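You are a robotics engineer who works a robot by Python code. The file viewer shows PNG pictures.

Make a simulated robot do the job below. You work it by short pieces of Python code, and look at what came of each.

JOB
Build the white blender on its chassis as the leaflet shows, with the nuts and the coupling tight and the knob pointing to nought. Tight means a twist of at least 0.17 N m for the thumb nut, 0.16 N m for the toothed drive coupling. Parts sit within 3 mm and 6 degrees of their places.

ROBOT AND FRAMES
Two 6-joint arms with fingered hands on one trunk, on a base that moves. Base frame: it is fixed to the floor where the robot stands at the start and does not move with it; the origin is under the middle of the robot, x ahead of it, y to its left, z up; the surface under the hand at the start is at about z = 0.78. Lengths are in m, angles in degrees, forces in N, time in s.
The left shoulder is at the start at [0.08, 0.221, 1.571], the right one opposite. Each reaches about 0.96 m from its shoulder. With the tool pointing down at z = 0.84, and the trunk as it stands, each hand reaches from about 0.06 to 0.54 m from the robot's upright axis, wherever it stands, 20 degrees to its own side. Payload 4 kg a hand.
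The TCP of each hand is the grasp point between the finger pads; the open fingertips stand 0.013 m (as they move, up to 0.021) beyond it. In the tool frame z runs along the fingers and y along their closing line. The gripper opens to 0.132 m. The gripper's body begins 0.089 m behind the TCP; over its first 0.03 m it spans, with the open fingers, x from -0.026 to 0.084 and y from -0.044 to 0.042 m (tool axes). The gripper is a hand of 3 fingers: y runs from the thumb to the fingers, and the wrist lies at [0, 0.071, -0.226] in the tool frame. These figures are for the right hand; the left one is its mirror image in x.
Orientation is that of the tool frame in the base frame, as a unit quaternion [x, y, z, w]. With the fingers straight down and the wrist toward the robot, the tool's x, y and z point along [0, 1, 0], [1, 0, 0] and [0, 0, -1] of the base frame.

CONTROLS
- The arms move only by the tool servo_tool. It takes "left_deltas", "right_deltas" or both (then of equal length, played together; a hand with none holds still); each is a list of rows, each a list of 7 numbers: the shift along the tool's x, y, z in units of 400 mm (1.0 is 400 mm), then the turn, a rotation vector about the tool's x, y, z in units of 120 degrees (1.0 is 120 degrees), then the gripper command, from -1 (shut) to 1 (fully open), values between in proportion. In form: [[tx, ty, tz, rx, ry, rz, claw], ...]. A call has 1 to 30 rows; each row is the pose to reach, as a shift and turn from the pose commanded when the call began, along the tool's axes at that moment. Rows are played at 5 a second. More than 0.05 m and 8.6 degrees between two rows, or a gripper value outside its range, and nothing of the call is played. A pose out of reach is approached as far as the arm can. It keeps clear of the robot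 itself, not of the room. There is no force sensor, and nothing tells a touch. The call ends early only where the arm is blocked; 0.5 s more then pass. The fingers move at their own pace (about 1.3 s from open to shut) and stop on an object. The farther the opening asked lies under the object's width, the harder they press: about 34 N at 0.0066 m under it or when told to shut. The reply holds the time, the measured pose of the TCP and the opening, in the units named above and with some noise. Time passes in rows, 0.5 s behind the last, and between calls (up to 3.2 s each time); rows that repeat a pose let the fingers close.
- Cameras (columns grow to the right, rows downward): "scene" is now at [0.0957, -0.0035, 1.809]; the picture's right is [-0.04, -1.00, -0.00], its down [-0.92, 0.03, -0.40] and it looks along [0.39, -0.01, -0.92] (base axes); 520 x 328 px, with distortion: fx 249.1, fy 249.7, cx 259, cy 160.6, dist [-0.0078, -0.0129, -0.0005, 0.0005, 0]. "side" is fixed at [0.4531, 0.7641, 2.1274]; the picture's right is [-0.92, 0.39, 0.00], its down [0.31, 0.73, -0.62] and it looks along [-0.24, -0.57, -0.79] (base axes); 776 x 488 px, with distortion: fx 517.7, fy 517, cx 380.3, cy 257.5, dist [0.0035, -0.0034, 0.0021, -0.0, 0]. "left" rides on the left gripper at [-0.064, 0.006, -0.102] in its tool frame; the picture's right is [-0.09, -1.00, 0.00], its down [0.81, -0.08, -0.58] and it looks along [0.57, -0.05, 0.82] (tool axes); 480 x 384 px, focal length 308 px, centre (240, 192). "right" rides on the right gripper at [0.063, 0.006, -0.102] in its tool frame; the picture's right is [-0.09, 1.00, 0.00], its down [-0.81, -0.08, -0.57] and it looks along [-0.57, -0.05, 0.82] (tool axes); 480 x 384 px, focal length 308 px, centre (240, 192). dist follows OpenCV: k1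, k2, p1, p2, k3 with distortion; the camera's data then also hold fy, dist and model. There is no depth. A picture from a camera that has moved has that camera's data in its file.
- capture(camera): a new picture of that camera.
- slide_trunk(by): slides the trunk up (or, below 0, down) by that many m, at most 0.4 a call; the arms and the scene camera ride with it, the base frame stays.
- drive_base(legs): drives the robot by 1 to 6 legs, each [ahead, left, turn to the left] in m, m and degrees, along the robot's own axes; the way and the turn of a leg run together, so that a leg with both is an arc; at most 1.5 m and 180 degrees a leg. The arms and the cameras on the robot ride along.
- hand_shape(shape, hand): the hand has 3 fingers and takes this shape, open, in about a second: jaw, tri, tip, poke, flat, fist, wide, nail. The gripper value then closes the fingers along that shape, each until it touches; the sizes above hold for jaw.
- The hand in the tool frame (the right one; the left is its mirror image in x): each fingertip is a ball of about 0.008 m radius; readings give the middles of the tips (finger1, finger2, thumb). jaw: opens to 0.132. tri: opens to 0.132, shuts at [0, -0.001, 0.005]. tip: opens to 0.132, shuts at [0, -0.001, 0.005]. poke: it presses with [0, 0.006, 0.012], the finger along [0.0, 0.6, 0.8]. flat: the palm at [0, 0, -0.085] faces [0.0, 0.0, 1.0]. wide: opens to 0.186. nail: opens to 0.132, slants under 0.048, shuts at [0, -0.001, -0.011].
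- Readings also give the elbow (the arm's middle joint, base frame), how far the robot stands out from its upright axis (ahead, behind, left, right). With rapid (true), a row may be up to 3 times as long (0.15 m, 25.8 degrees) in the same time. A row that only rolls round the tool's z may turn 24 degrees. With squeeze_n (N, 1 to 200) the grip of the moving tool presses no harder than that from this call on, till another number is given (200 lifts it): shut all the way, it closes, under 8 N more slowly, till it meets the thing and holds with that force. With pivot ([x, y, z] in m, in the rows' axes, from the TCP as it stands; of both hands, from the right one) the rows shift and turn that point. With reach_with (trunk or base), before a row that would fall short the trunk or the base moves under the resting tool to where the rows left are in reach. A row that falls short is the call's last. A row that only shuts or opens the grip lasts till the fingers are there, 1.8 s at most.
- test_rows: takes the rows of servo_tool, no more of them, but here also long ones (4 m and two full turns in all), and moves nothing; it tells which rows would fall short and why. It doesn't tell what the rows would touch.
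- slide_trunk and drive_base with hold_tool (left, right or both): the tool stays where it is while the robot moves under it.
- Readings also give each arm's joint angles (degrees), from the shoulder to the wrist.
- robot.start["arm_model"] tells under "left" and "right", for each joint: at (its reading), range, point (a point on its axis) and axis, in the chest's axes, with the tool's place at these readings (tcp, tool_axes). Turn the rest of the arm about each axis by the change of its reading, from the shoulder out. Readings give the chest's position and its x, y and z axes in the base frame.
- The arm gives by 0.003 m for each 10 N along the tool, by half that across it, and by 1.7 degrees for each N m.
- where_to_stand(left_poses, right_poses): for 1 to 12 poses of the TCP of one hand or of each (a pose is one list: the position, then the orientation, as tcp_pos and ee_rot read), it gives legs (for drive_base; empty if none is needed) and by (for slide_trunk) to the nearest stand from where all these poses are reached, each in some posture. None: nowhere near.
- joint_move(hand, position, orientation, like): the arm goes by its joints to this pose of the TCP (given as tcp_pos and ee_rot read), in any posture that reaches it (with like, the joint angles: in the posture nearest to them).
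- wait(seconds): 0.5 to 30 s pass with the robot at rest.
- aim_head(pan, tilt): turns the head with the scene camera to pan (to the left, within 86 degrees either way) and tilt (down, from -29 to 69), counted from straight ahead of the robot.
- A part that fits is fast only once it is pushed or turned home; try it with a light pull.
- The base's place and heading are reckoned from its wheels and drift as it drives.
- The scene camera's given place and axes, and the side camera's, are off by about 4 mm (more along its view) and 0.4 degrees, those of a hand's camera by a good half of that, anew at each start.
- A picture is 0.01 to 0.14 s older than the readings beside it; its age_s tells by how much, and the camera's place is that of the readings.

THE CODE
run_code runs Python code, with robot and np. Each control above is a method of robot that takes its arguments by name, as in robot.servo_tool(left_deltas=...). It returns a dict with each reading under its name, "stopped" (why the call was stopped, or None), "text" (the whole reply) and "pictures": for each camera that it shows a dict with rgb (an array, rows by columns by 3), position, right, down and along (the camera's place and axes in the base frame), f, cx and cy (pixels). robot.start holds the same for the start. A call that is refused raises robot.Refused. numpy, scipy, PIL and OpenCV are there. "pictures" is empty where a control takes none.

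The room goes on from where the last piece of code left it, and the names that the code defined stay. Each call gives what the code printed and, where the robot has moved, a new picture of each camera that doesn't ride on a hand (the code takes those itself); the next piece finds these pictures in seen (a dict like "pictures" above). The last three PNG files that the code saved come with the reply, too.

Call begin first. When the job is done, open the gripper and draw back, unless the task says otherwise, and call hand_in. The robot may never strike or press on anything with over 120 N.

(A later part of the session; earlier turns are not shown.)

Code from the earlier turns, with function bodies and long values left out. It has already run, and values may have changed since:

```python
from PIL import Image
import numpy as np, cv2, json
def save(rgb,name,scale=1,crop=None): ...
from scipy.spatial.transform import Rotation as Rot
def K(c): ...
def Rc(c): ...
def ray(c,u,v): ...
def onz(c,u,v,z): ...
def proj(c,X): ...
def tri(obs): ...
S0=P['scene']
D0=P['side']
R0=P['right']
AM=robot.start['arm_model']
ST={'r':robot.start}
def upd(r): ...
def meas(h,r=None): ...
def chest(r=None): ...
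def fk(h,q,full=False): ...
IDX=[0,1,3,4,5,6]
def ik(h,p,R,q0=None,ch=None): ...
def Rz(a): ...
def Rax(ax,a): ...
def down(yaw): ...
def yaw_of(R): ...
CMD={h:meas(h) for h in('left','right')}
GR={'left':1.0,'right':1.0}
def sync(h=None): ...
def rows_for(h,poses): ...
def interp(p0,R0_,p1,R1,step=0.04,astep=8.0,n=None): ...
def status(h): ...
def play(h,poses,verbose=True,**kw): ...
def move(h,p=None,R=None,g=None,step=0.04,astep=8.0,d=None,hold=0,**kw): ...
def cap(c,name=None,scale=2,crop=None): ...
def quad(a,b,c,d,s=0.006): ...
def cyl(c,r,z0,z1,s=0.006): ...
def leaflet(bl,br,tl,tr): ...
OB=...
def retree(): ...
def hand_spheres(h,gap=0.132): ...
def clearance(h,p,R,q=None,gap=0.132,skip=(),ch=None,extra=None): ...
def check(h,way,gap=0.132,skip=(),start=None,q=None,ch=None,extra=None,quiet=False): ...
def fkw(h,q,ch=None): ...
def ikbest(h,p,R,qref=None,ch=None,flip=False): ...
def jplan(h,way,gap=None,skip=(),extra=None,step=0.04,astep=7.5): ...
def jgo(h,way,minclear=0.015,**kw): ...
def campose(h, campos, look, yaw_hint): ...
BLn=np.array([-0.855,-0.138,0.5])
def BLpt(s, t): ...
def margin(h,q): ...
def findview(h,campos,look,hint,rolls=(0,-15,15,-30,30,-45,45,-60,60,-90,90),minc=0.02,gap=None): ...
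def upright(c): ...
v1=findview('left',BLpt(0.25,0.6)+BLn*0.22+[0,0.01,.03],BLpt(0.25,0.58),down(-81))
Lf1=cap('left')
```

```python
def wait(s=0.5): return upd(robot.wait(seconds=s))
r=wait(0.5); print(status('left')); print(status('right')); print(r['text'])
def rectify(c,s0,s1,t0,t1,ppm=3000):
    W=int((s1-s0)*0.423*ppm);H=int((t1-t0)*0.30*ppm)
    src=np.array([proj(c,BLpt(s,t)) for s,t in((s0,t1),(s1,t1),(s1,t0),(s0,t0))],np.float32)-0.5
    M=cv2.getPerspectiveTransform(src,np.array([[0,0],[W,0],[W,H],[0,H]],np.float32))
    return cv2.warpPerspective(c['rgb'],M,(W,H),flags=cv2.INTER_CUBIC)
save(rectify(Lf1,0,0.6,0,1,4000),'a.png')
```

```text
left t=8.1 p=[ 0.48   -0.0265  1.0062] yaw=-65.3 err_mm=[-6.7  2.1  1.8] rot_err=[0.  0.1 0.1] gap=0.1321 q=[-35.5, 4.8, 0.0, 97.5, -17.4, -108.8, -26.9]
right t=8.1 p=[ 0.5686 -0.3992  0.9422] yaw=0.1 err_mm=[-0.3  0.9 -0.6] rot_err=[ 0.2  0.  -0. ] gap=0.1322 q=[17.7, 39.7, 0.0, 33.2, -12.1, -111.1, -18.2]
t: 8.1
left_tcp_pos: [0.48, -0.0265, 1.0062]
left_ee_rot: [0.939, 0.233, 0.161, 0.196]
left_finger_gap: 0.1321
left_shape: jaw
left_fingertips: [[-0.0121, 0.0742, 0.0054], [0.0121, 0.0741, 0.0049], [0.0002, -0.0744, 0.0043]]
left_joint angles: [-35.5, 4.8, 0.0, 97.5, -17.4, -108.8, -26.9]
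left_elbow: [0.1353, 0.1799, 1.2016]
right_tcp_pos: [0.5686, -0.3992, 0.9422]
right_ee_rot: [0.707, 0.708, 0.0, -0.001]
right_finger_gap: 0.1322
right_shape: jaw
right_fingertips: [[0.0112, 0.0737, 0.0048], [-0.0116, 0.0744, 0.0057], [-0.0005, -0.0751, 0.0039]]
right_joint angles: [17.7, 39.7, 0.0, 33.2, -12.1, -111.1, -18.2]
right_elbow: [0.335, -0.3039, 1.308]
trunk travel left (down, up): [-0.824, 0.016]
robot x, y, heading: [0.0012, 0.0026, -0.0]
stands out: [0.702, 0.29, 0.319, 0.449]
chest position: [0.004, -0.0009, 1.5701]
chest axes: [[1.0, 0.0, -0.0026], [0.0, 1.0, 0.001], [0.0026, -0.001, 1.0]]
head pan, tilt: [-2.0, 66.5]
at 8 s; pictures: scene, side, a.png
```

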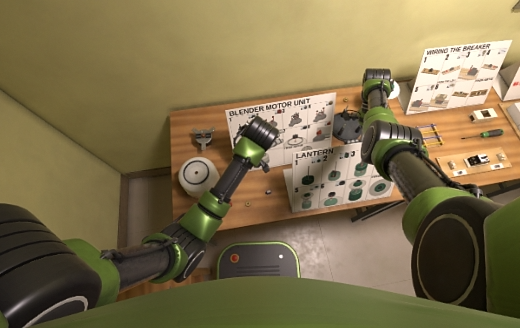

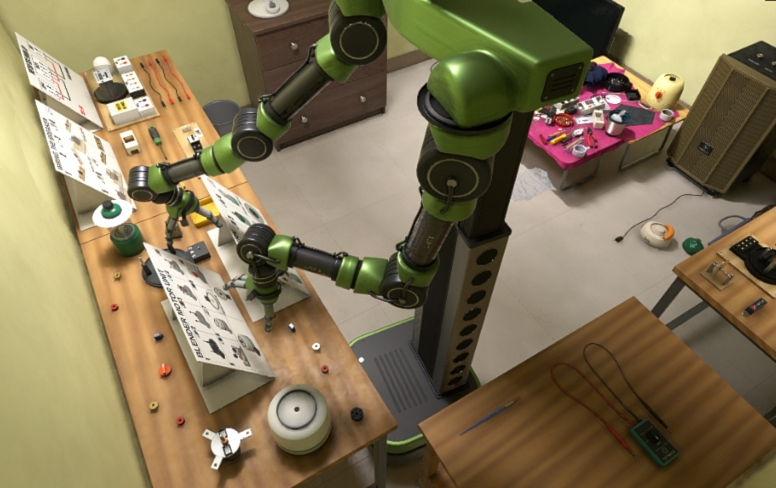

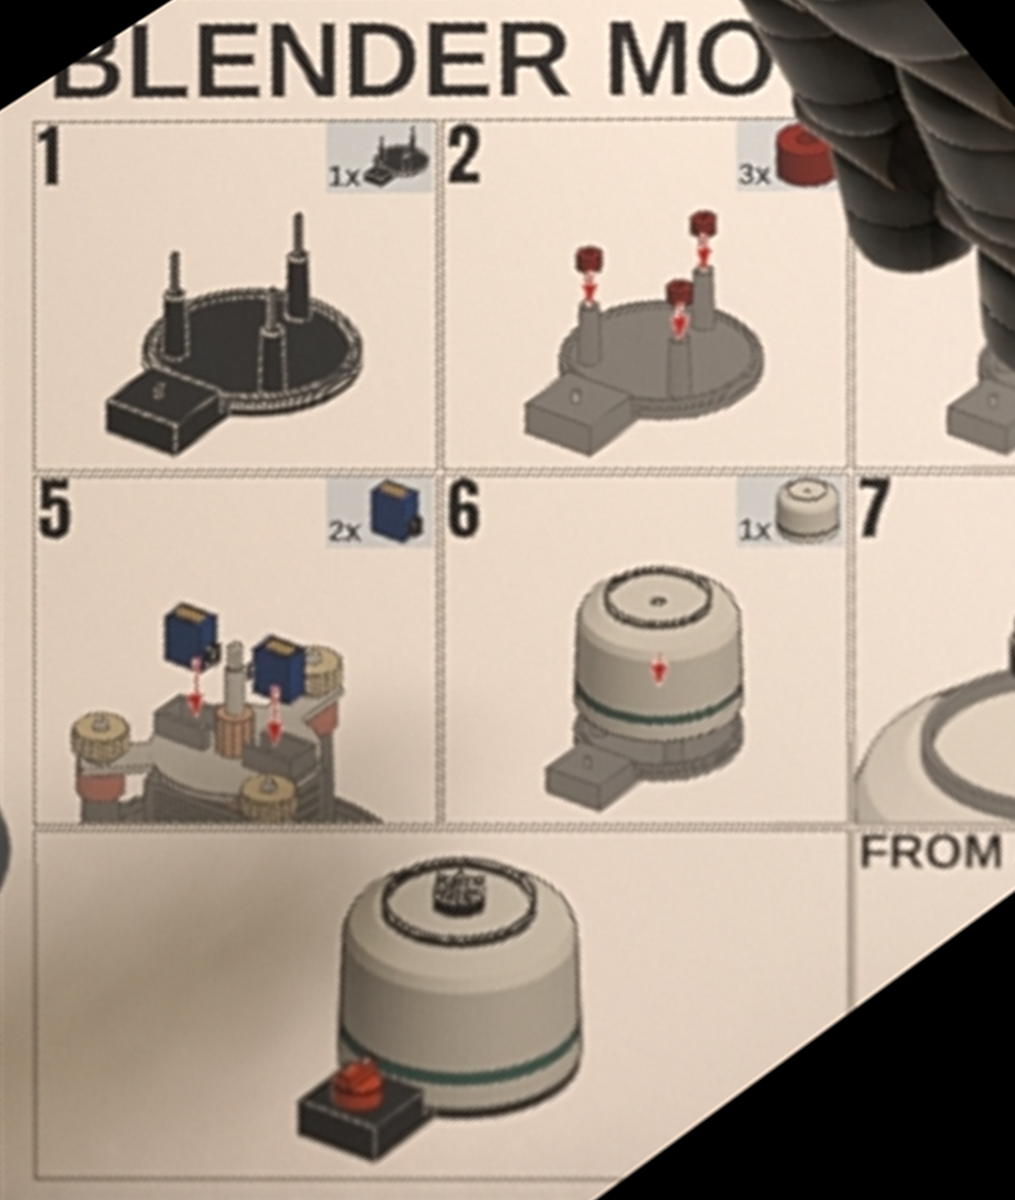

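```python
sync('left')
v2=findview('left',BLpt(0.72,0.7)+np.array([-0.15,0.0,0.20]),BLpt(0.75,0.62),CMD['left'][1])
jgo('left',[(CMD['left'][0]+[0,0,0.09],Rz(-20)@CMD['left'][1]),v2]) if False else None
pl=jplan('left',[(CMD['left'][0]+[0.0,0,0.09],Rz(-30)@CMD['left'][1]),v2])
```

```text
roll -15 (np.float64(0.032), 'LA', 26) [ -38.   37.    0.   58.   10. -108.  -14.]
 -> [ 0.48  -0.026  1.096] ikerr 0.0 n 5 clear (np.float64(0.045), 'LA', 0) q [ -31.    8.    0.  109.  -19. -112.  -65.] zmin 1.006
 -> [ 0.542 -0.22   1.064] ikerr 0.0 n 7 clear (np.float64(0.032), 'LA', 26) q [ -38.   37.    0.   58.   10. -108.  -14.] zmin 1.064
at 8 s; pictures: none, as the robot has not moved
```

```python
play('left',pl[0]); wait()
Lf2=cap('left'); save(Lf2['rgb'][::-1,::-1],'a.png',2.5); save(rectify(Lf2,0.4,1,0,1,4000),'b.png')
```

```text
left t=11.2 p=[ 0.5476 -0.2236  1.0633] yaw=-46.2 err_mm=[ 5.2 -3.4 -1.1] rot_err=[ 0.1  0.  -0.3] gap=0.1321 q=[-38.1, 37.5, 0.0, 57.8, 9.8, -108.2, -14.4]
at 12 s; pictures: scene, side, a.png, b.png
```

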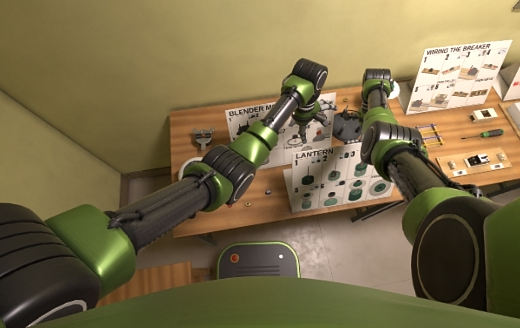

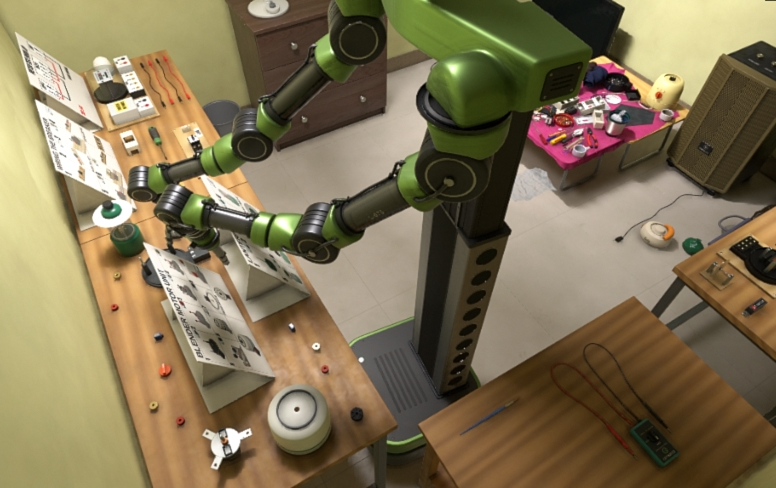

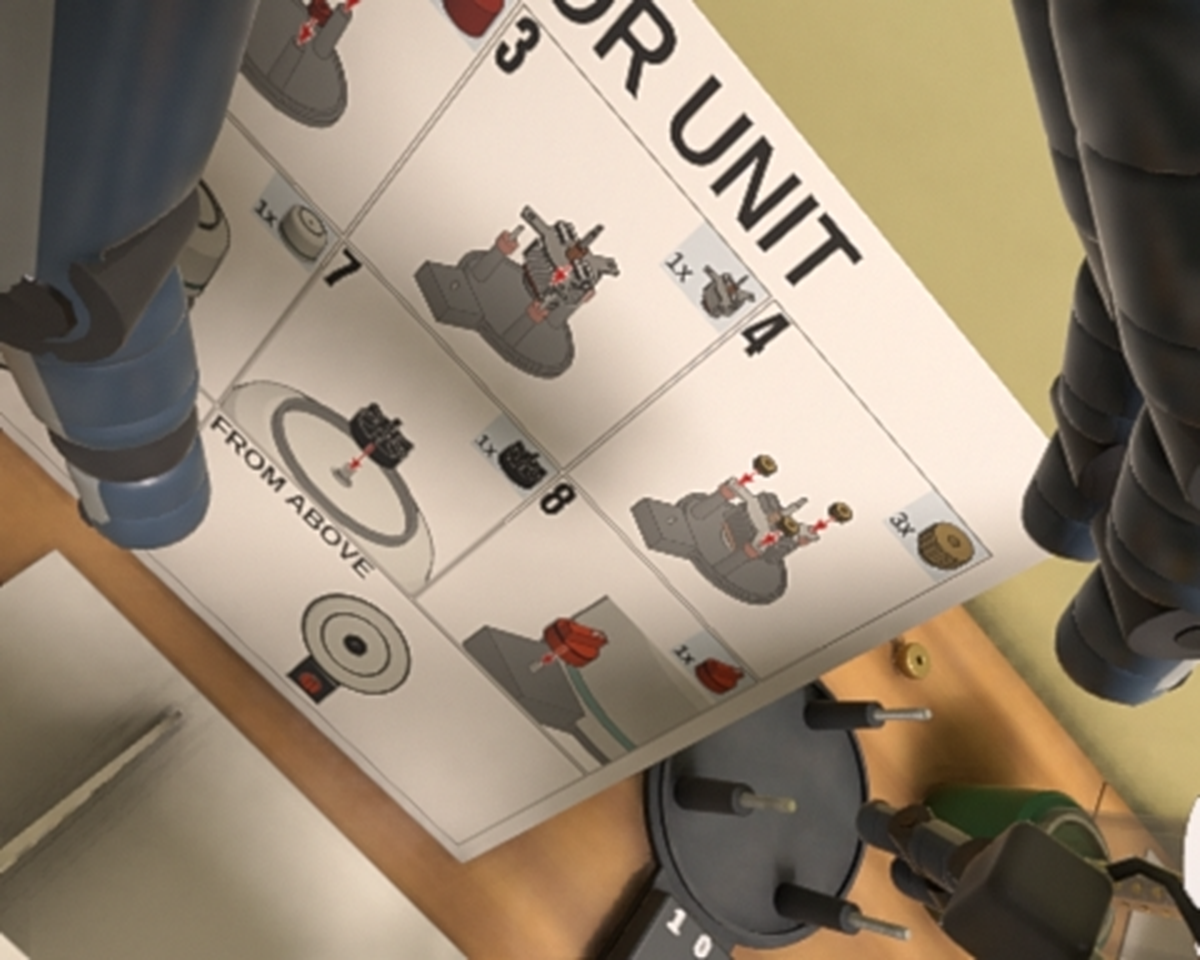

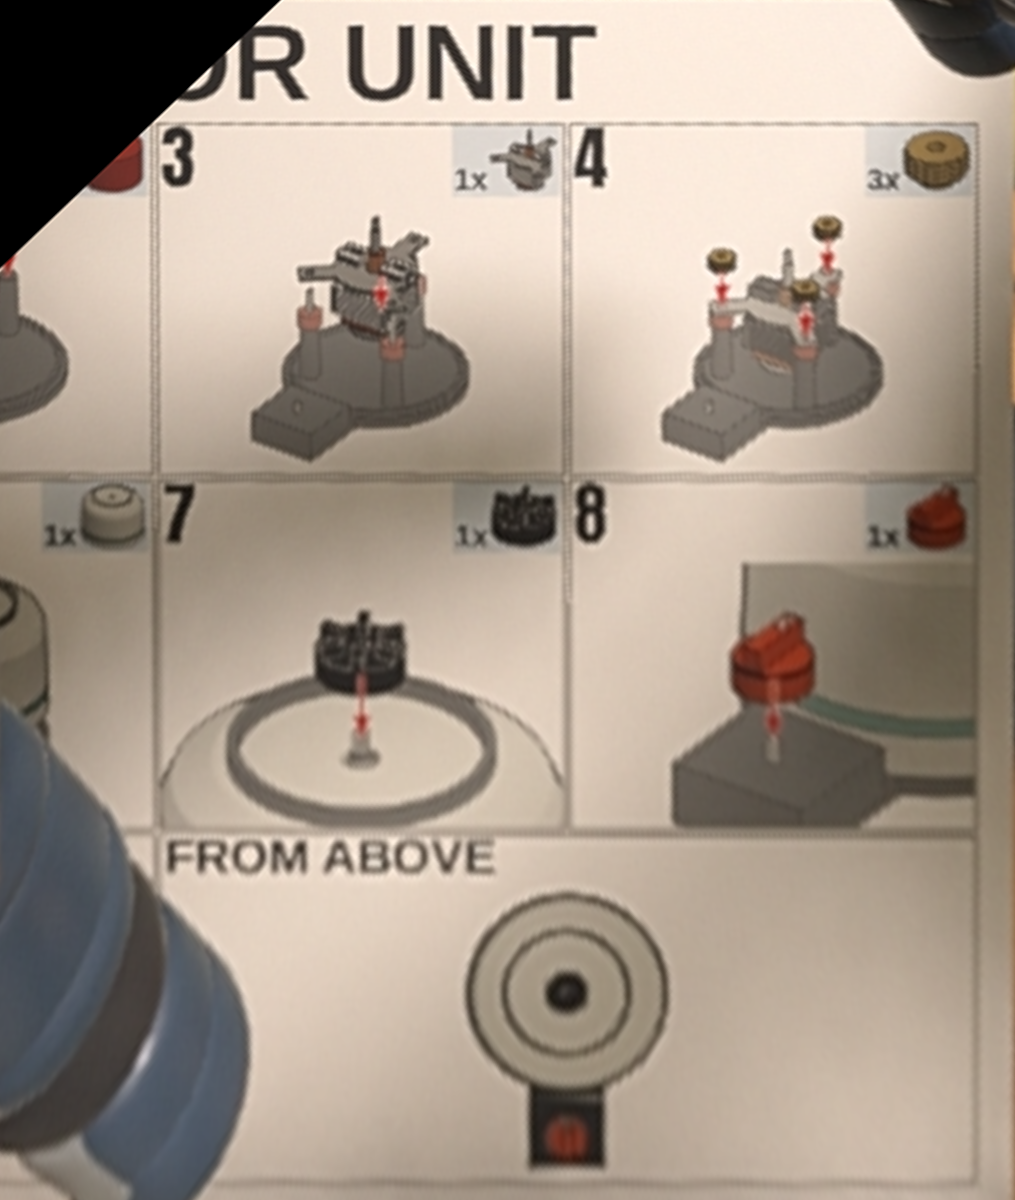

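```python
sync('left')
def arm_points(h):
    p,R=meas(h);H=hand_spheres(h,ST['r'][h+'_finger_gap']);X=H[:,:3]@R.T+p;rad=H[:,3]
    cp,cR=chest();T,A,pts=fk(h,ST['r'][h+'_joint angles'],True);pts=[cR@x+cp for x in pts]
    Y=np.vstack([np.linspace(pts[3],pts[5],10),np.linspace(pts[1],pts[3],8)]);X=np.vstack([X,Y]);rad=np.r_[rad,np.full(18,0.06)]
    rs=np.random.RandomState(0);D=rs.randn(60,3);D/=np.linalg.norm(D,axis=1)[:,None]
    return (X[:,None,:]+rad[:,None,None]*D[None]).reshape(-1,3)
def other(h):
    OB['arm']=arm_points('left' if h=='right' else 'right');retree()
OB['lantern']=cyl((0.802,-0.60),0.065,0.78,0.96)
other('left')
v=findview('left',BLpt(0.63,0.72)+np.array([-0.115,0.0,0.115]),BLpt(0.63,0.70),CMD['left'][1],minc=0.018)
jgo('left',[v]);wait()
Lf3=cap('left'); save(rectify(Lf3,0.5,1,0.3,0.9,5500),'a.png')
sync('left')
v=findview('left',BLpt(0.14,0.44)+BLn*0.15+[0,0,0.01],BLpt(0.14,0.44),down(-81),minc=0.018)
jgo('left',[(np.array([0.49,-0.03,1.09]),Rz(-30)@v1[1]),v]);wait()
Lf4=cap('left'); save(rectify(Lf4,0.0,0.3,0.28,0.6,9000),'b.png')
```

```text
roll 15 (np.float64(0.023), 'BL', 12) [-37.  42.   0.  40.  -8. -93. -25.]
 -> [ 0.591 -0.175  0.997] ikerr 0.0 n 3 clear (np.float64(0.023), 'BL', 12) q [-37.  42.   0.  40.  -8. -93. -25.] zmin 0.997
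left t=13.3 p=[ 0.5909 -0.1733  0.9965] yaw=-63.9 err_mm=[-0.6  1.5 -0.2] rot_err=[-0.  -0.1  0.3] gap=0.1321 q=[-37.3, 39.7, 0.0, 44.3, -8.4, -95.2, -24.9]
roll 0 (np.float64(0.019), 'BL', 12) [-37.  13.   0.  68. -41. -96. -37.]
 -> [ 0.49 -0.03  1.09] ikerr 0.0 n 8 clear (np.float64(0.031), 'BL', 12) q [ -30.    8.    0.  107.  -19. -111.  -65.] zmin 0.997
 -> [0.52  0.022 0.915] ikerr 0.0 n 6 clear (np.float64(0.019), 'BL', 12) q [-37.  13.   0.  68. -41. -96. -37.] zmin 0.915
left t=17.1 p=[0.5184 0.0241 0.918 ] yaw=-84.1 err_mm=[-1.3  1.8  3.3] rot_err=[ 0.2 -0.1 -0.5] gap=0.1321 q=[-37.2, 12.1, 0.0, 70.2, -41.6, -97.1, -38.2]
at 18 s; pictures: scene, side, a.png, b.png
```

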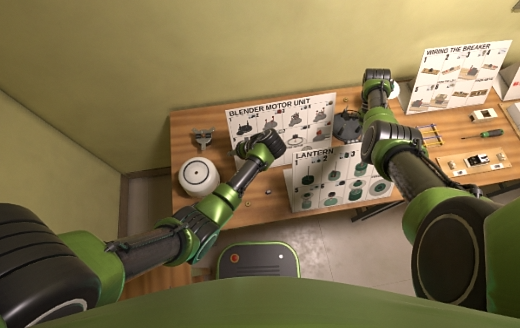

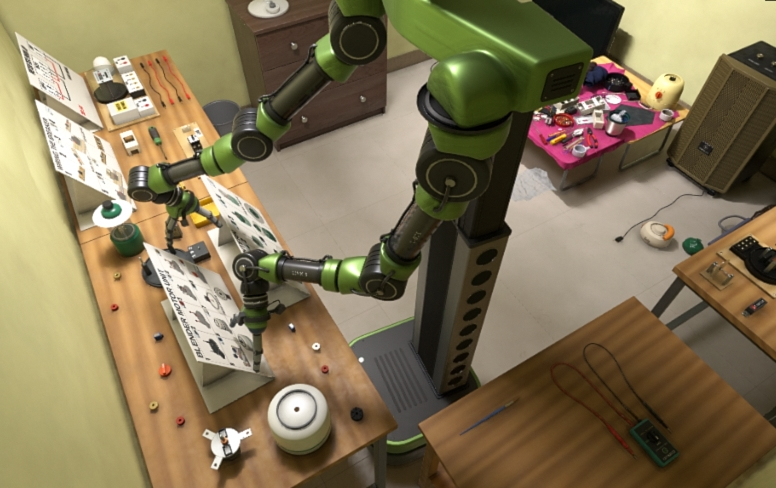

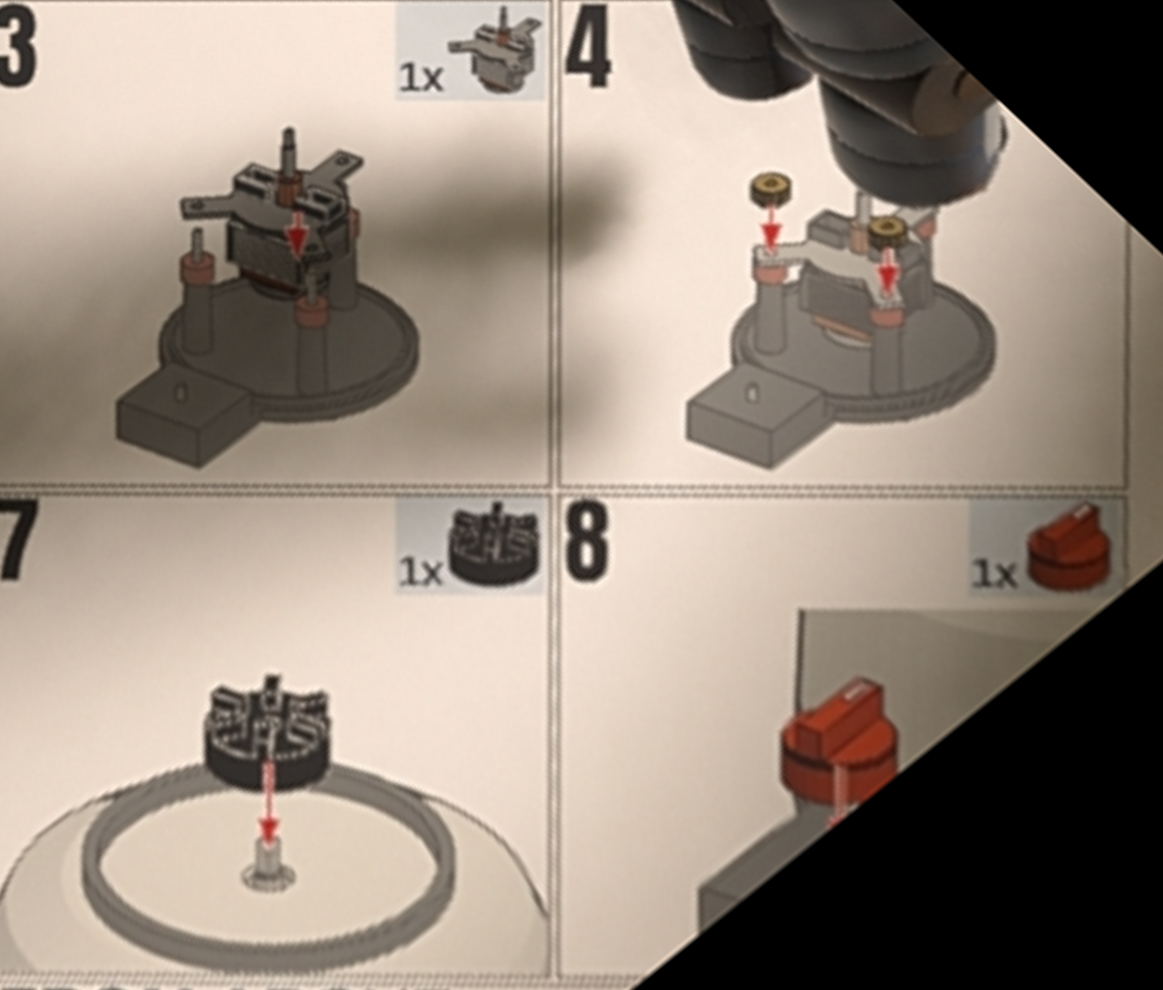

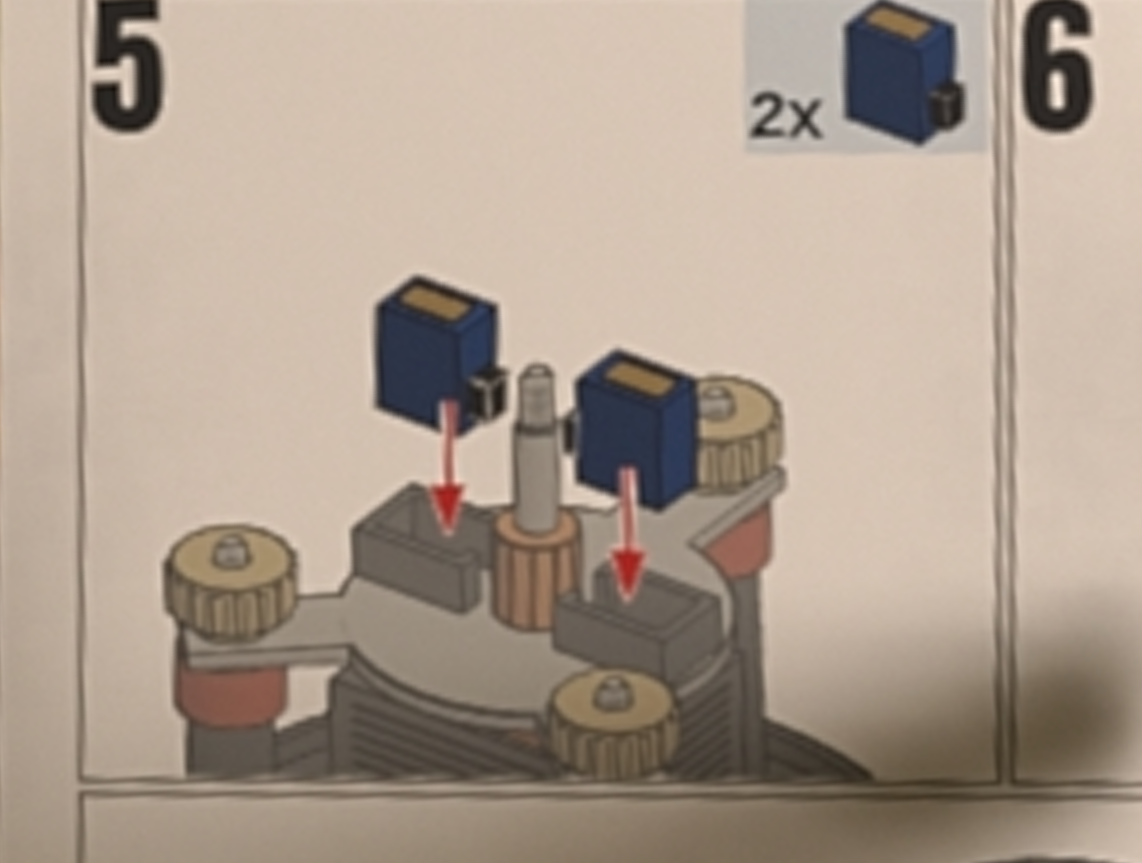

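```python
sync('left')
jgo('left',[(np.array([0.44,0.05,0.97]),Rz(-10)@CMD['left'][1]),(np.array([0.36,0.04,0.88]),down(-100))])
wait();A1=cap('left','a.png',2.5)
f=lambda u,v:(480-u/2.5,384-v/2.5)
print(tri([(R0,389,95.5),(Lf2,*f(790,804))]))
print(tri([(R0,383.5,210.5),(Lf2,*f(905,934))]))
print(tri([(D0,60+320/4,170+352/4),(Lf2,*f(925,714))]))
for i in range(4):
    c=cap('left');print(c['position'],c['along'],c['right'],c['age_s'])
for i in range(3):
    r=wait();print(r['left_tcp_pos'],r['left_ee_rot'],cap('left')['position'])
```

```text
-> [0.44 0.05 0.97] ikerr 0.0 n 3 clear (np.float64(0.051), 'BL', 24) q [ -41.   -4.    0.   98.  -44. -101.  -51.] zmin 0.918
 -> [0.36 0.04 0.88] ikerr 0.0 n 4 clear (np.float64(0.042), 'shell', 24) q [ -43.   -1.    0.   82.  -34. -103.  -58.] zmin 0.880
left t=19.6 p=[0.3595 0.0375 0.8787] yaw=-99.9 err_mm=[-0.5 -2.5 -1.3] rot_err=[ 0.1 -0.2  0.1] gap=0.1321 q=[-43.7, -0.8, 0.0, 82.0, -33.6, -103.5, -57.5]
(array([ 0.6515, -0.3975,  0.8768]), [array([ 2.6, -1. ]), array([ 0.5, -1.1])])
(array([ 0.6478, -0.4579,  0.902 ]), [array([-0.4,  0.4]), array([0.1, 0.4])])
(array([ 0.754 , -0.4309,  0.8696]), [array([-0.3, -0.5]), array([1.5, 0.5])])
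[0.2941 0.0414 0.9809] [ 0.5745 -0.0447 -0.8173] [0.0794 0.9968 0.0014] 0.048
[0.2941 0.0414 0.9809] [ 0.5745 -0.0447 -0.8173] [0.0794 0.9968 0.0014] 0.048
[0.2941 0.0414 0.9809] [ 0.5745 -0.0447 -0.8173] [0.0794 0.9968 0.0014] 0.048
[0.2941 0.0414 0.9809] [ 0.5745 -0.0447 -0.8173] [0.0794 0.9968 0.0014] 0.048
[0.3594, 0.0378, 0.8788] [0.996, -0.086, 0.002, -0.001] [0.2942 0.0413 0.9809]
[0.3595, 0.0377, 0.8788] [0.996, -0.086, 0.002, -0.001] [0.2942 0.0413 0.9809]
[0.3595, 0.0378, 0.8788] [0.996, -0.086, 0.002, -0.001] [0.2942 0.0413 0.9809]
at 22 s; pictures: scene, side, a.png
```

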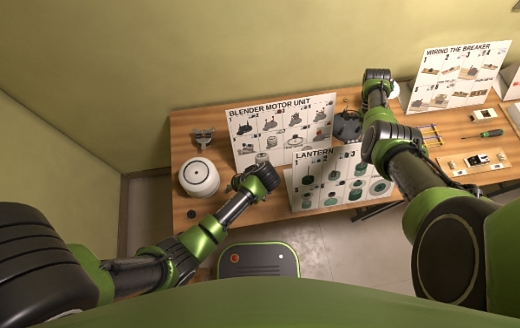

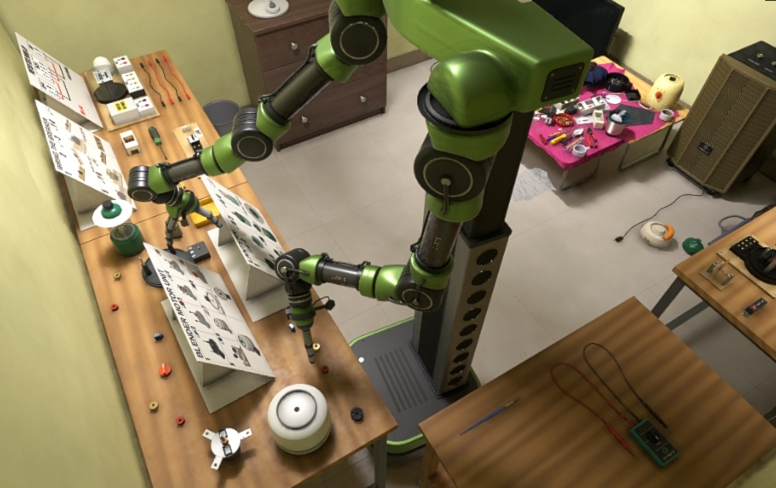

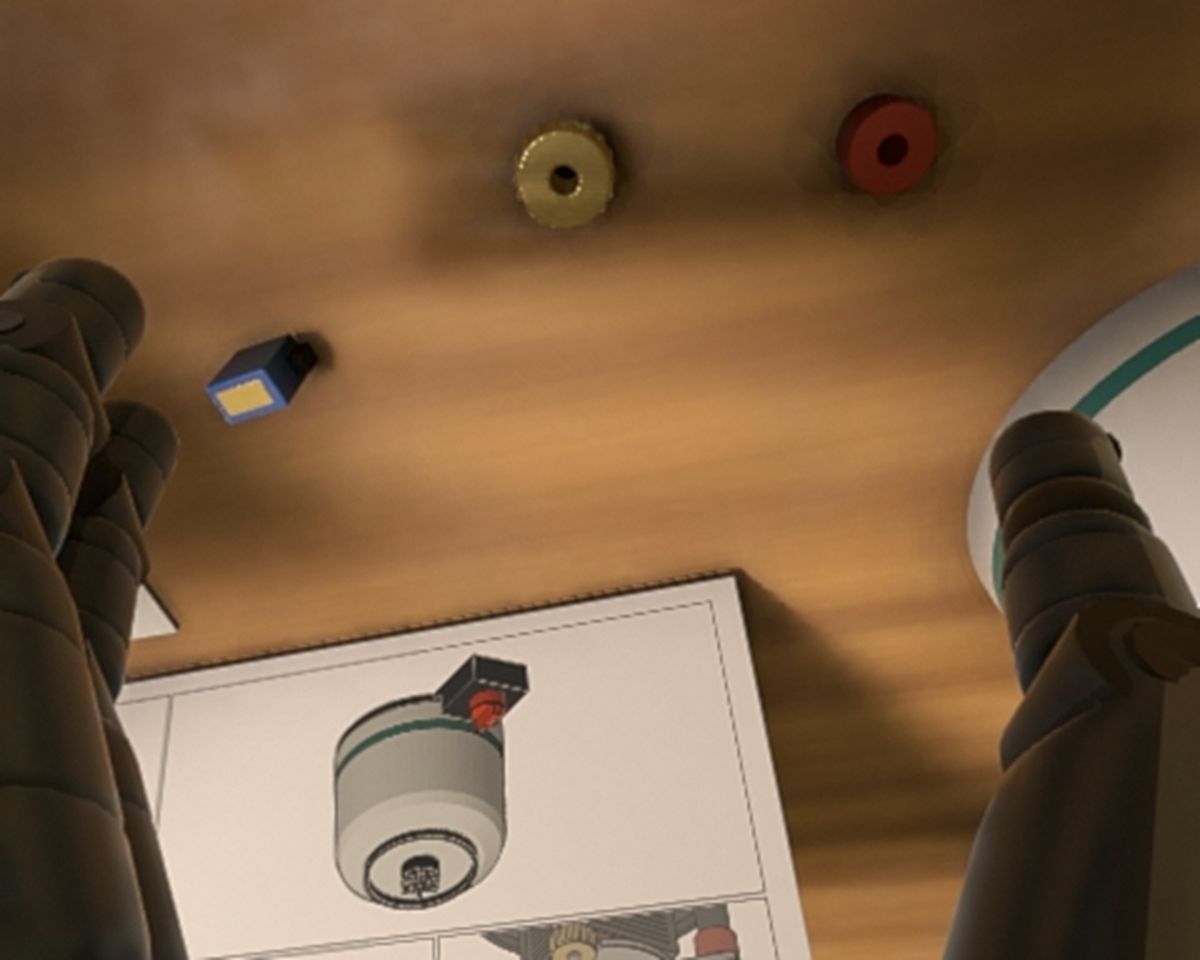

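```python
def goto(h,p=None,R=None,tol=0.0003,n=2,**kw):
    # move, then correct the remaining measured offset (free air only)
    p=CMD[h][0].copy() if p is None else np.array(p,float); R=CMD[h][1] if R is None else R
    move(h,p,R,verbose=False,**kw)
    return settle(h,p,R,tol,n)
def measx(h):
    # measured pose; orientation from the finer camera axes
    c=cap(h); return meas(h)[0],Rot.from_matrix(Rc(c).T@CAMR[h].T).as_matrix()
def settle(h,p,R,tol=0.0003,n=2):
    for i in range(n+1):
        pm,Rm=meas(h); e=np.linalg.norm(pm-p); a=np.degrees(Rot.from_matrix(Rm@R.T).magnitude())
        if (e<tol and a<0.25) or i==n: break
        sync(h); move(h,p,R,verbose=False,hold=1)
    CMD[h]=(np.array(p,float),R) if e<0.001 else meas(h)
    return status(h)
VL=[A1]; PL=[meas('left')]
tg=np.array([0.36,0.03,0.795])
for yaw,dx,dy,z,tilt in [(-75,-0.03,0.0,0.85,0),(-100,-0.04,-0.03,0.85,0),(-135,-0.01,0.02,0.87,0),(-170,0.0,0.03,0.88,0),(-200,0,0.04,0.87,0),(-110,-0.03,0.0,0.86,-20),(-110,-0.03,0.0,0.92,10)]:
    R=Rax((0,1,0),tilt)@down(yaw);p=np.array([tg[0]+dx,tg[1]+dy,z]);sync('left')
    poses,ok,c=jplan('left',[(p,R)])
    if not ok or c<0.02 or len(poses)>14: print('skip');continue
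    play('left',poses,verbose=False);wait();VL.append(cap('left'));PL.append(meas('left'))
def sheet(cs,name,cols=3,scale=1):
    ims=[c['rgb'] if isinstance(c,dict) else c for c in cs]
    while len(ims)%cols: ims.append(np.zeros_like(ims[0]))
    save(np.vstack([np.hstack(ims[i:i+cols]) for i in range(0,len(ims),cols)]),name,scale)
sheet(VL,'a.png')
for c,(p,R) in zip(VL,PL): print(R.T@(c['position']-p),(Rc(c)@R).ravel())
```

```text
-> [0.33 0.03 0.85] ikerr 0.0 n 4 clear (np.float64(0.07), 'shell', 24) q [ -44.    2.    0.   73.  -21. -110.  -32.] zmin 0.850
 -> [0.32 0.   0.85] ikerr 0.0 n 4 clear (np.float64(0.063), 'LA', 12) q [ -52.    2.    0.   74.  -30. -103.  -48.] zmin 0.849
 -> [0.35 0.05 0.87] ikerr 0.0 n 5 clear (np.float64(0.053), 'shell', 24) q [-45.  -8.   0.  88. -40. -82. -84.] zmin 0.848
 -> [0.36 0.06 0.88] ikerr 0.0 n 5 clear (np.float64(0.057), 'shell', 24) q [ -39.  -15.    0.   95.  -35.  -57. -118.] zmin 0.869
 -> [0.36 0.07 0.87] ikerr 0.0 n 5 clear (np.float64(0.071), 'shell', 44) q [ -31.  -17.    0.   96.  -11.  -39. -164.] zmin 0.870
 -> [0.33 0.03 0.86] ikerr 0.0 n 16 clear (np.float64(0.07), 'shell', 44) q [-59.  -9.   0.  82. -45. -95. -39.] zmin 0.841
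skip
 -> [0.33 0.03 0.92] ikerr 0.0 n 15 clear (np.float64(0.071), 'shell', 44) q [ -44.   -1.    0.   89.  -31. -109.  -74.] zmin 0.869
skip
[-0.0647  0.0074 -0.1024] [-0.0926 -0.9957  0.0006  0.8161 -0.0763 -0.5729  0.5705 -0.0525  0.8196]
[-0.0646  0.0049 -0.1013] [-0.0914 -0.9959  0.0007  0.8137 -0.0751 -0.5764  0.574  -0.0521  0.8172]
[-0.0647  0.0067 -0.1026] [-0.0921 -0.9958  0.0014  0.8143 -0.076  -0.5754  0.5731 -0.0519  0.8179]
[-0.0641  0.0067 -0.1026] [-0.0941 -0.9955 -0.0021  0.8141 -0.0757 -0.576   0.5733 -0.0559  0.8175]
[-0.0643  0.0066 -0.1021] [-0.0934 -0.9956 -0.0001  0.8145 -0.0763 -0.5752  0.5727 -0.0539  0.818 ]
[-0.0638  0.0059 -0.1026] [-0.0926 -0.9957 -0.0003  0.8137 -0.0754 -0.5763  0.5738 -0.0537  0.8173]
at 33 s; pictures: scene, side, a.png
```

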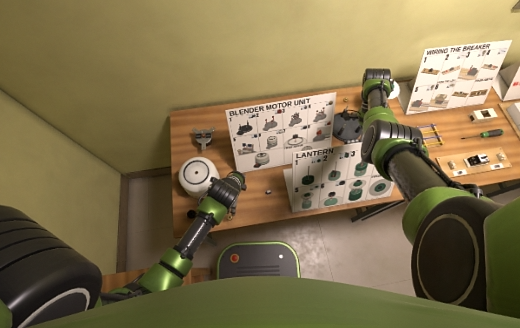

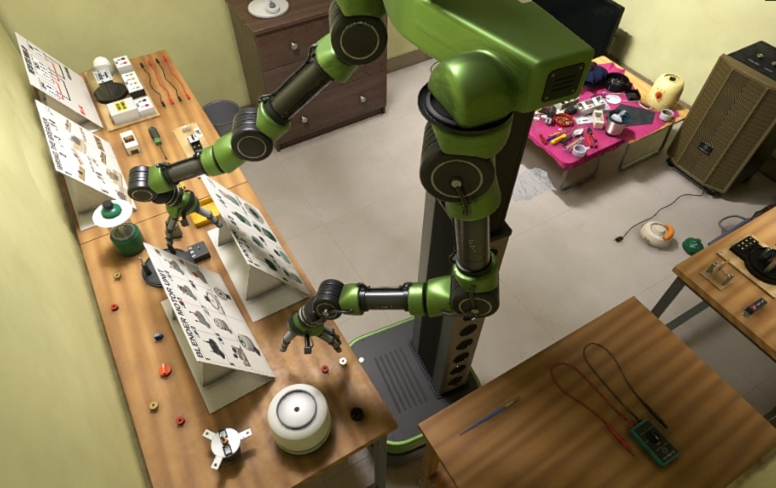

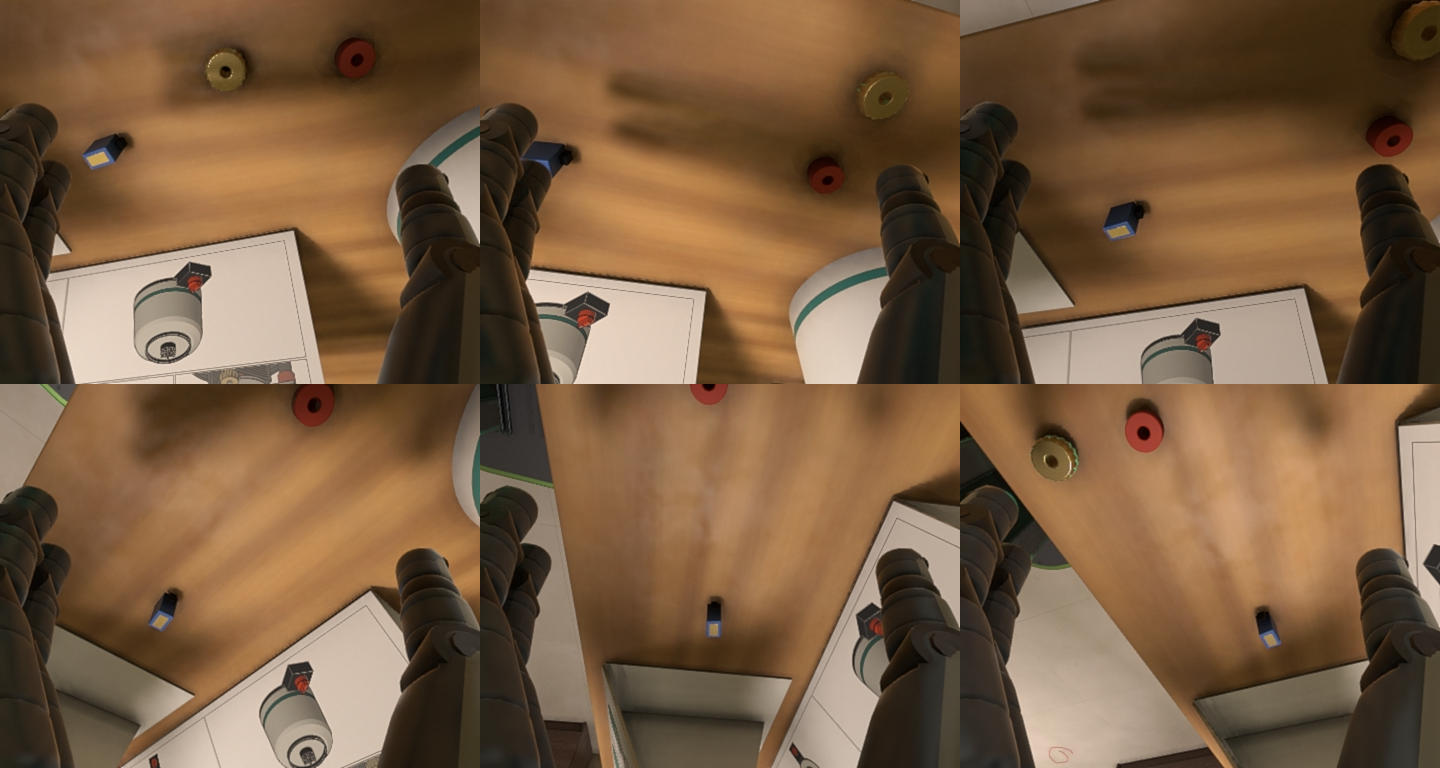

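```python
print('nut v0',onz(VL[0],226,72,0.791))
print('nut',tri([(VL[1],405,98),(VL[2],470,33),(VL[5],93,76)]))
print('grom',tri([(VL[0],357,60),(VL[1],347,180),(VL[2],432,140),(VL[3],315,20),(VL[5],184,49)]))
print('brush',tri([(VL[0],98,159),(VL[2],158,231),(VL[3],161,237),(VL[4],234,246),(VL[5],311,256)]))
D1=cap('side');S1=cap('scene')
save(np.hstack([D0['rgb'][290:488,110:410],D1['rgb'][290:488,110:410]]),'a.png',2.5)
save(np.hstack([S0['rgb'][70:250,160:400],S1['rgb'][70:250,160:400]]),'b.png',3)
print(ST['r']['text'])
```

```text
nut v0 [0.3403 0.0297 0.791 ]
nut (array([0.2862, 0.1078, 0.7935]), [array([ 1.1, -0. ]), array([ 1.8, -1.8]), array([2.6, 0.9])])
grom (array([0.3405, 0.1074, 0.7909]), [array([2.2, 1.2]), array([ 0.7, -1.5]), array([ 2.4, -1.9]), array([-1.4,  1.5]), array([3.2, 1.8])])
brush (array([ 0.3863, -0.0589,  0.8016]), [array([1.7, 0.4]), array([ 0.8, -2.1]), array([-1.2,  0. ]), array([0.7, 1.1]), array([0.6, 0.6])])
t: 32.6
left_tcp_pos: [0.361, 0.0708, 0.8703]
left_ee_rot: [-0.575, 0.818, 0.002, 0.0]
left_finger_gap: 0.1321
left_shape: jaw
left_fingertips: [[-0.0121, 0.0742, 0.0054], [0.0121, 0.0741, 0.0049], [0.0002, -0.0744, 0.0043]]
left_joint angles: [-30.5, -18.0, 0.0, 96.5, -10.8, -39.6, -163.5]
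left_elbow: [0.012, 0.26, 1.2035]
right_tcp_pos: [0.5684, -0.4004, 0.9427]
right_ee_rot: [0.707, 0.708, 0.0, -0.001]
right_finger_gap: 0.1322
right_shape: jaw
right_fingertips: [[0.0112, 0.0737, 0.0048], [-0.0116, 0.0744, 0.0057], [-0.0005, -0.0751, 0.0039]]
right_joint angles: [17.7, 39.9, 0.0, 32.8, -12.0, -111.0, -18.1]
right_elbow: [0.339, -0.3032, 1.3089]
trunk travel left (down, up): [-0.824, 0.016]
robot x, y, heading: [0.0012, 0.0026, -0.0]
stands out: [0.702, 0.29, 0.332, 0.449]
chest position: [0.0031, -0.0006, 1.572]
chest axes: [[1.0, 0.0, -0.0021], [0.0, 1.0, 0.0006], [0.0021, -0.0006, 1.0]]
head pan, tilt: [-2.0, 66.5]
at 33 s; pictures: a.png, b.png
```

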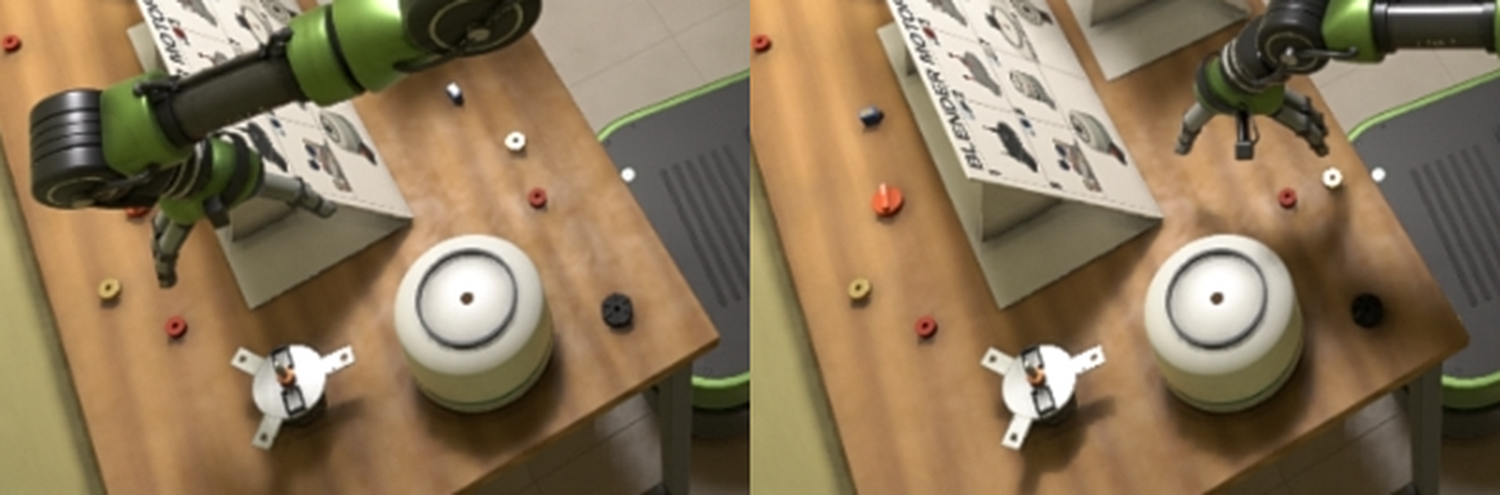

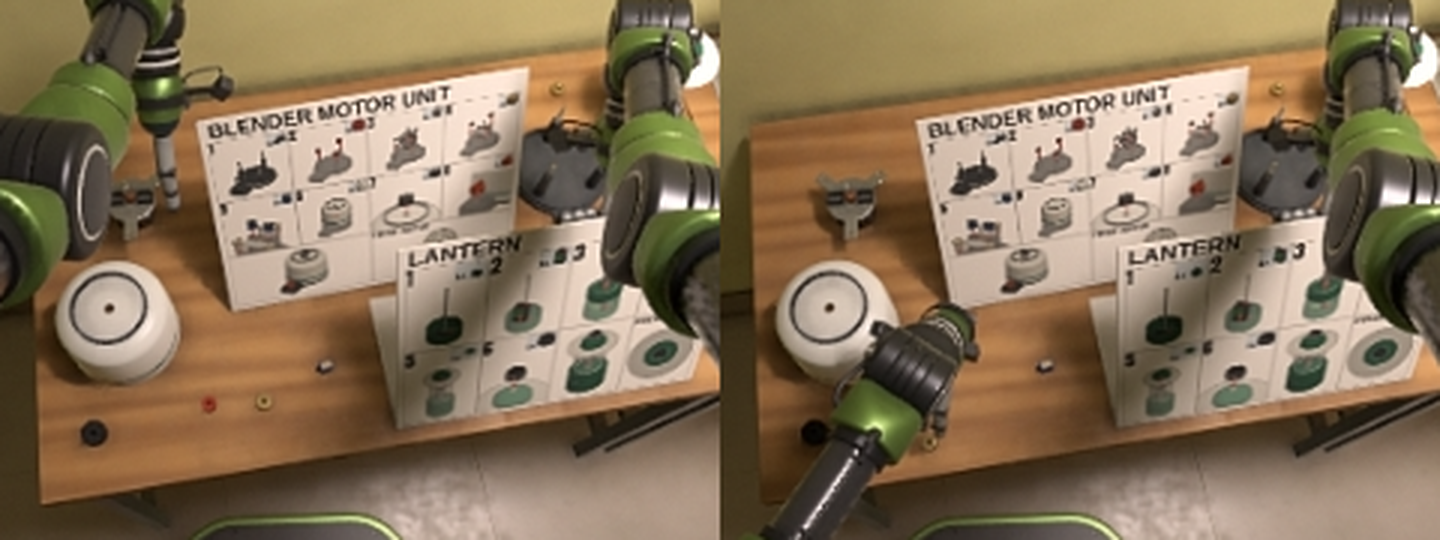

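```python
from scipy.ndimage import map_coordinates, gaussian_filter
def samp(img,uv):
    uv=np.asarray(uv);sh=uv.shape[:-1];uv=uv.reshape(-1,2)
    return np.stack([map_coordinates(img[...,k].astype(float),[uv[:,1]-.5,uv[:,0]-.5],order=1,mode='nearest') for k in range(3)],-1).reshape(*sh,3)
def pj(c,X):
    X=np.asarray(X,float);Y=(X-np.array(c['position']))@Rc(c).T
    return np.stack([c['f']*Y[...,0]/Y[...,2]+c['cx'],c.get('fy',c['f'])*Y[...,1]/Y[...,2]+c['cy']],-1)
def topview(c,ctr,half=0.02,n=400,grid=None,marks=(),gain=1.0,Rm=None):
    # picture laid on the level plane through ctr; up = +x, left = +y
    t=(np.arange(n)+.5)/n*2*half-half; a,b=np.meshgrid(-t,-t)
    L=np.stack([b,a,0*a],-1)
    if Rm is not None: L=L@Rm.T
    X=L+np.array(ctr); uv=pj(c,X).astype(np.float32)-.5
    im=cv2.remap(c['rgb'],uv[...,0],uv[...,1],cv2.INTER_CUBIC); im=np.clip(255*(im/255.)**(1/gain),0,255).astype(np.uint8).copy()
    px=lambda x,y:(int(round(((half-y)/(2*half)*n-.5)*16)),int(round(((half-x)/(2*half)*n-.5)*16)))
    for x,y,r in marks:
        d=np.array([x-ctr[0],y-ctr[1],0])
        if Rm is not None: d=Rm.T@d
        cv2.circle(im,px(d[0],d[1]),int(r/(2*half)*n*16),(0,255,255),1,cv2.LINE_AA,4)
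    if grid:
        for k in np.arange(-int(half/grid),int(half/grid)+1):
            for j in np.arange(-int(half/grid),int(half/grid)+1):
                cv2.circle(im,px(k*grid,j*grid),16 if (k or j) else 32,(0,255,0),-1,cv2.LINE_AA,4)
    return im
def circfit(c,ctr,rs,search=0.004,w=0.0005,arc=None,sign=None,chan=None):
    # centre (x,y) of concentric level circles of radii rs at height ctr[2], by edge strength
    img=gaussian_filter(c['rgb'].astype(float),(0.5,0.5,0)); a=np.linspace(0,2*np.pi,72,endpoint=False) if arc is None else np.radians(np.linspace(*arc,50))
    U=np.c_[np.cos(a),np.sin(a),0*a]
    def sc(xy):
        C=np.c_[xy,np.full(len(xy),ctr[2])][:,None,:];s=0
        for i,r in enumerate(rs):
            d=samp(img,pj(c,C+U*(r+w)))-samp(img,pj(c,C+U*(r-w)))
            if sign is not None: e=(d@np.array(chan or [1,1,1.]))*sign[i]; s=s+(np.sign(e)*np.sqrt(np.abs(e))).mean(1)
            else: s=s+np.sqrt(np.linalg.norm(d,axis=-1)).mean(1)
        return s
    best=np.array(ctr[:2],float)
    for rng,st in((search,0.0004),(0.0005,0.00005)):
        g=np.arange(-rng,rng+1e-9,st);G=np.array(np.meshgrid(g,g)).reshape(2,-1).T+best;s=sc(G);best=G[s.argmax()]
    return np.r_[best,ctr[2]],s.max()
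ims=[]
for c in VL:
    for r in (0.009,0.0095,0.010):
        X,s=circfit(c,(0.3405,0.1074,0.791),[r,0.003],sign=[-1,1],chan=[1,-1,0]);print(r,X,round(s,2),end=' | ')
    print(); ims.append(topview(c,(0.3405,0.1074,0.791),0.018,400,0.005,[(X[0],X[1],0.0095),(X[0],X[1],0.003)]))
sheet(ims,'a.png')
```

```text
0.009 [0.3397 0.1062 0.791 ] 5.97 | 0.0095 [0.3397 0.1061 0.791 ] 6.99 | 0.01 [0.3397 0.1061 0.791 ] 7.62 | 
0.009 [0.3416 0.1083 0.791 ] 5.91 | 0.0095 [0.3416 0.1082 0.791 ] 6.55 | 0.01 [0.3416 0.1081 0.791 ] 6.92 | 
0.009 [0.3424 0.1074 0.791 ] 6.53 | 0.0095 [0.3423 0.1074 0.791 ] 7.39 | 0.01 [0.3423 0.1074 0.791 ] 7.87 | 
0.009 [0.3411 0.1074 0.791 ] 7.15 | 0.0095 [0.3408 0.1076 0.791 ] 8.1 | 0.01 [0.3406 0.1077 0.791 ] 8.72 | 
0.009 [0.3392 0.1077 0.791 ] 6.52 | 0.0095 [0.3391 0.108  0.791 ] 7.24 | 0.01 [0.339  0.1083 0.791 ] 7.64 | 
0.009 [0.3391 0.1087 0.791 ] 9.13 | 0.0095 [0.3391 0.1086 0.791 ] 10.72 | 0.01 [0.3391 0.1086 0.791 ] 11.68 |
at 33 s; pictures: a.png
```

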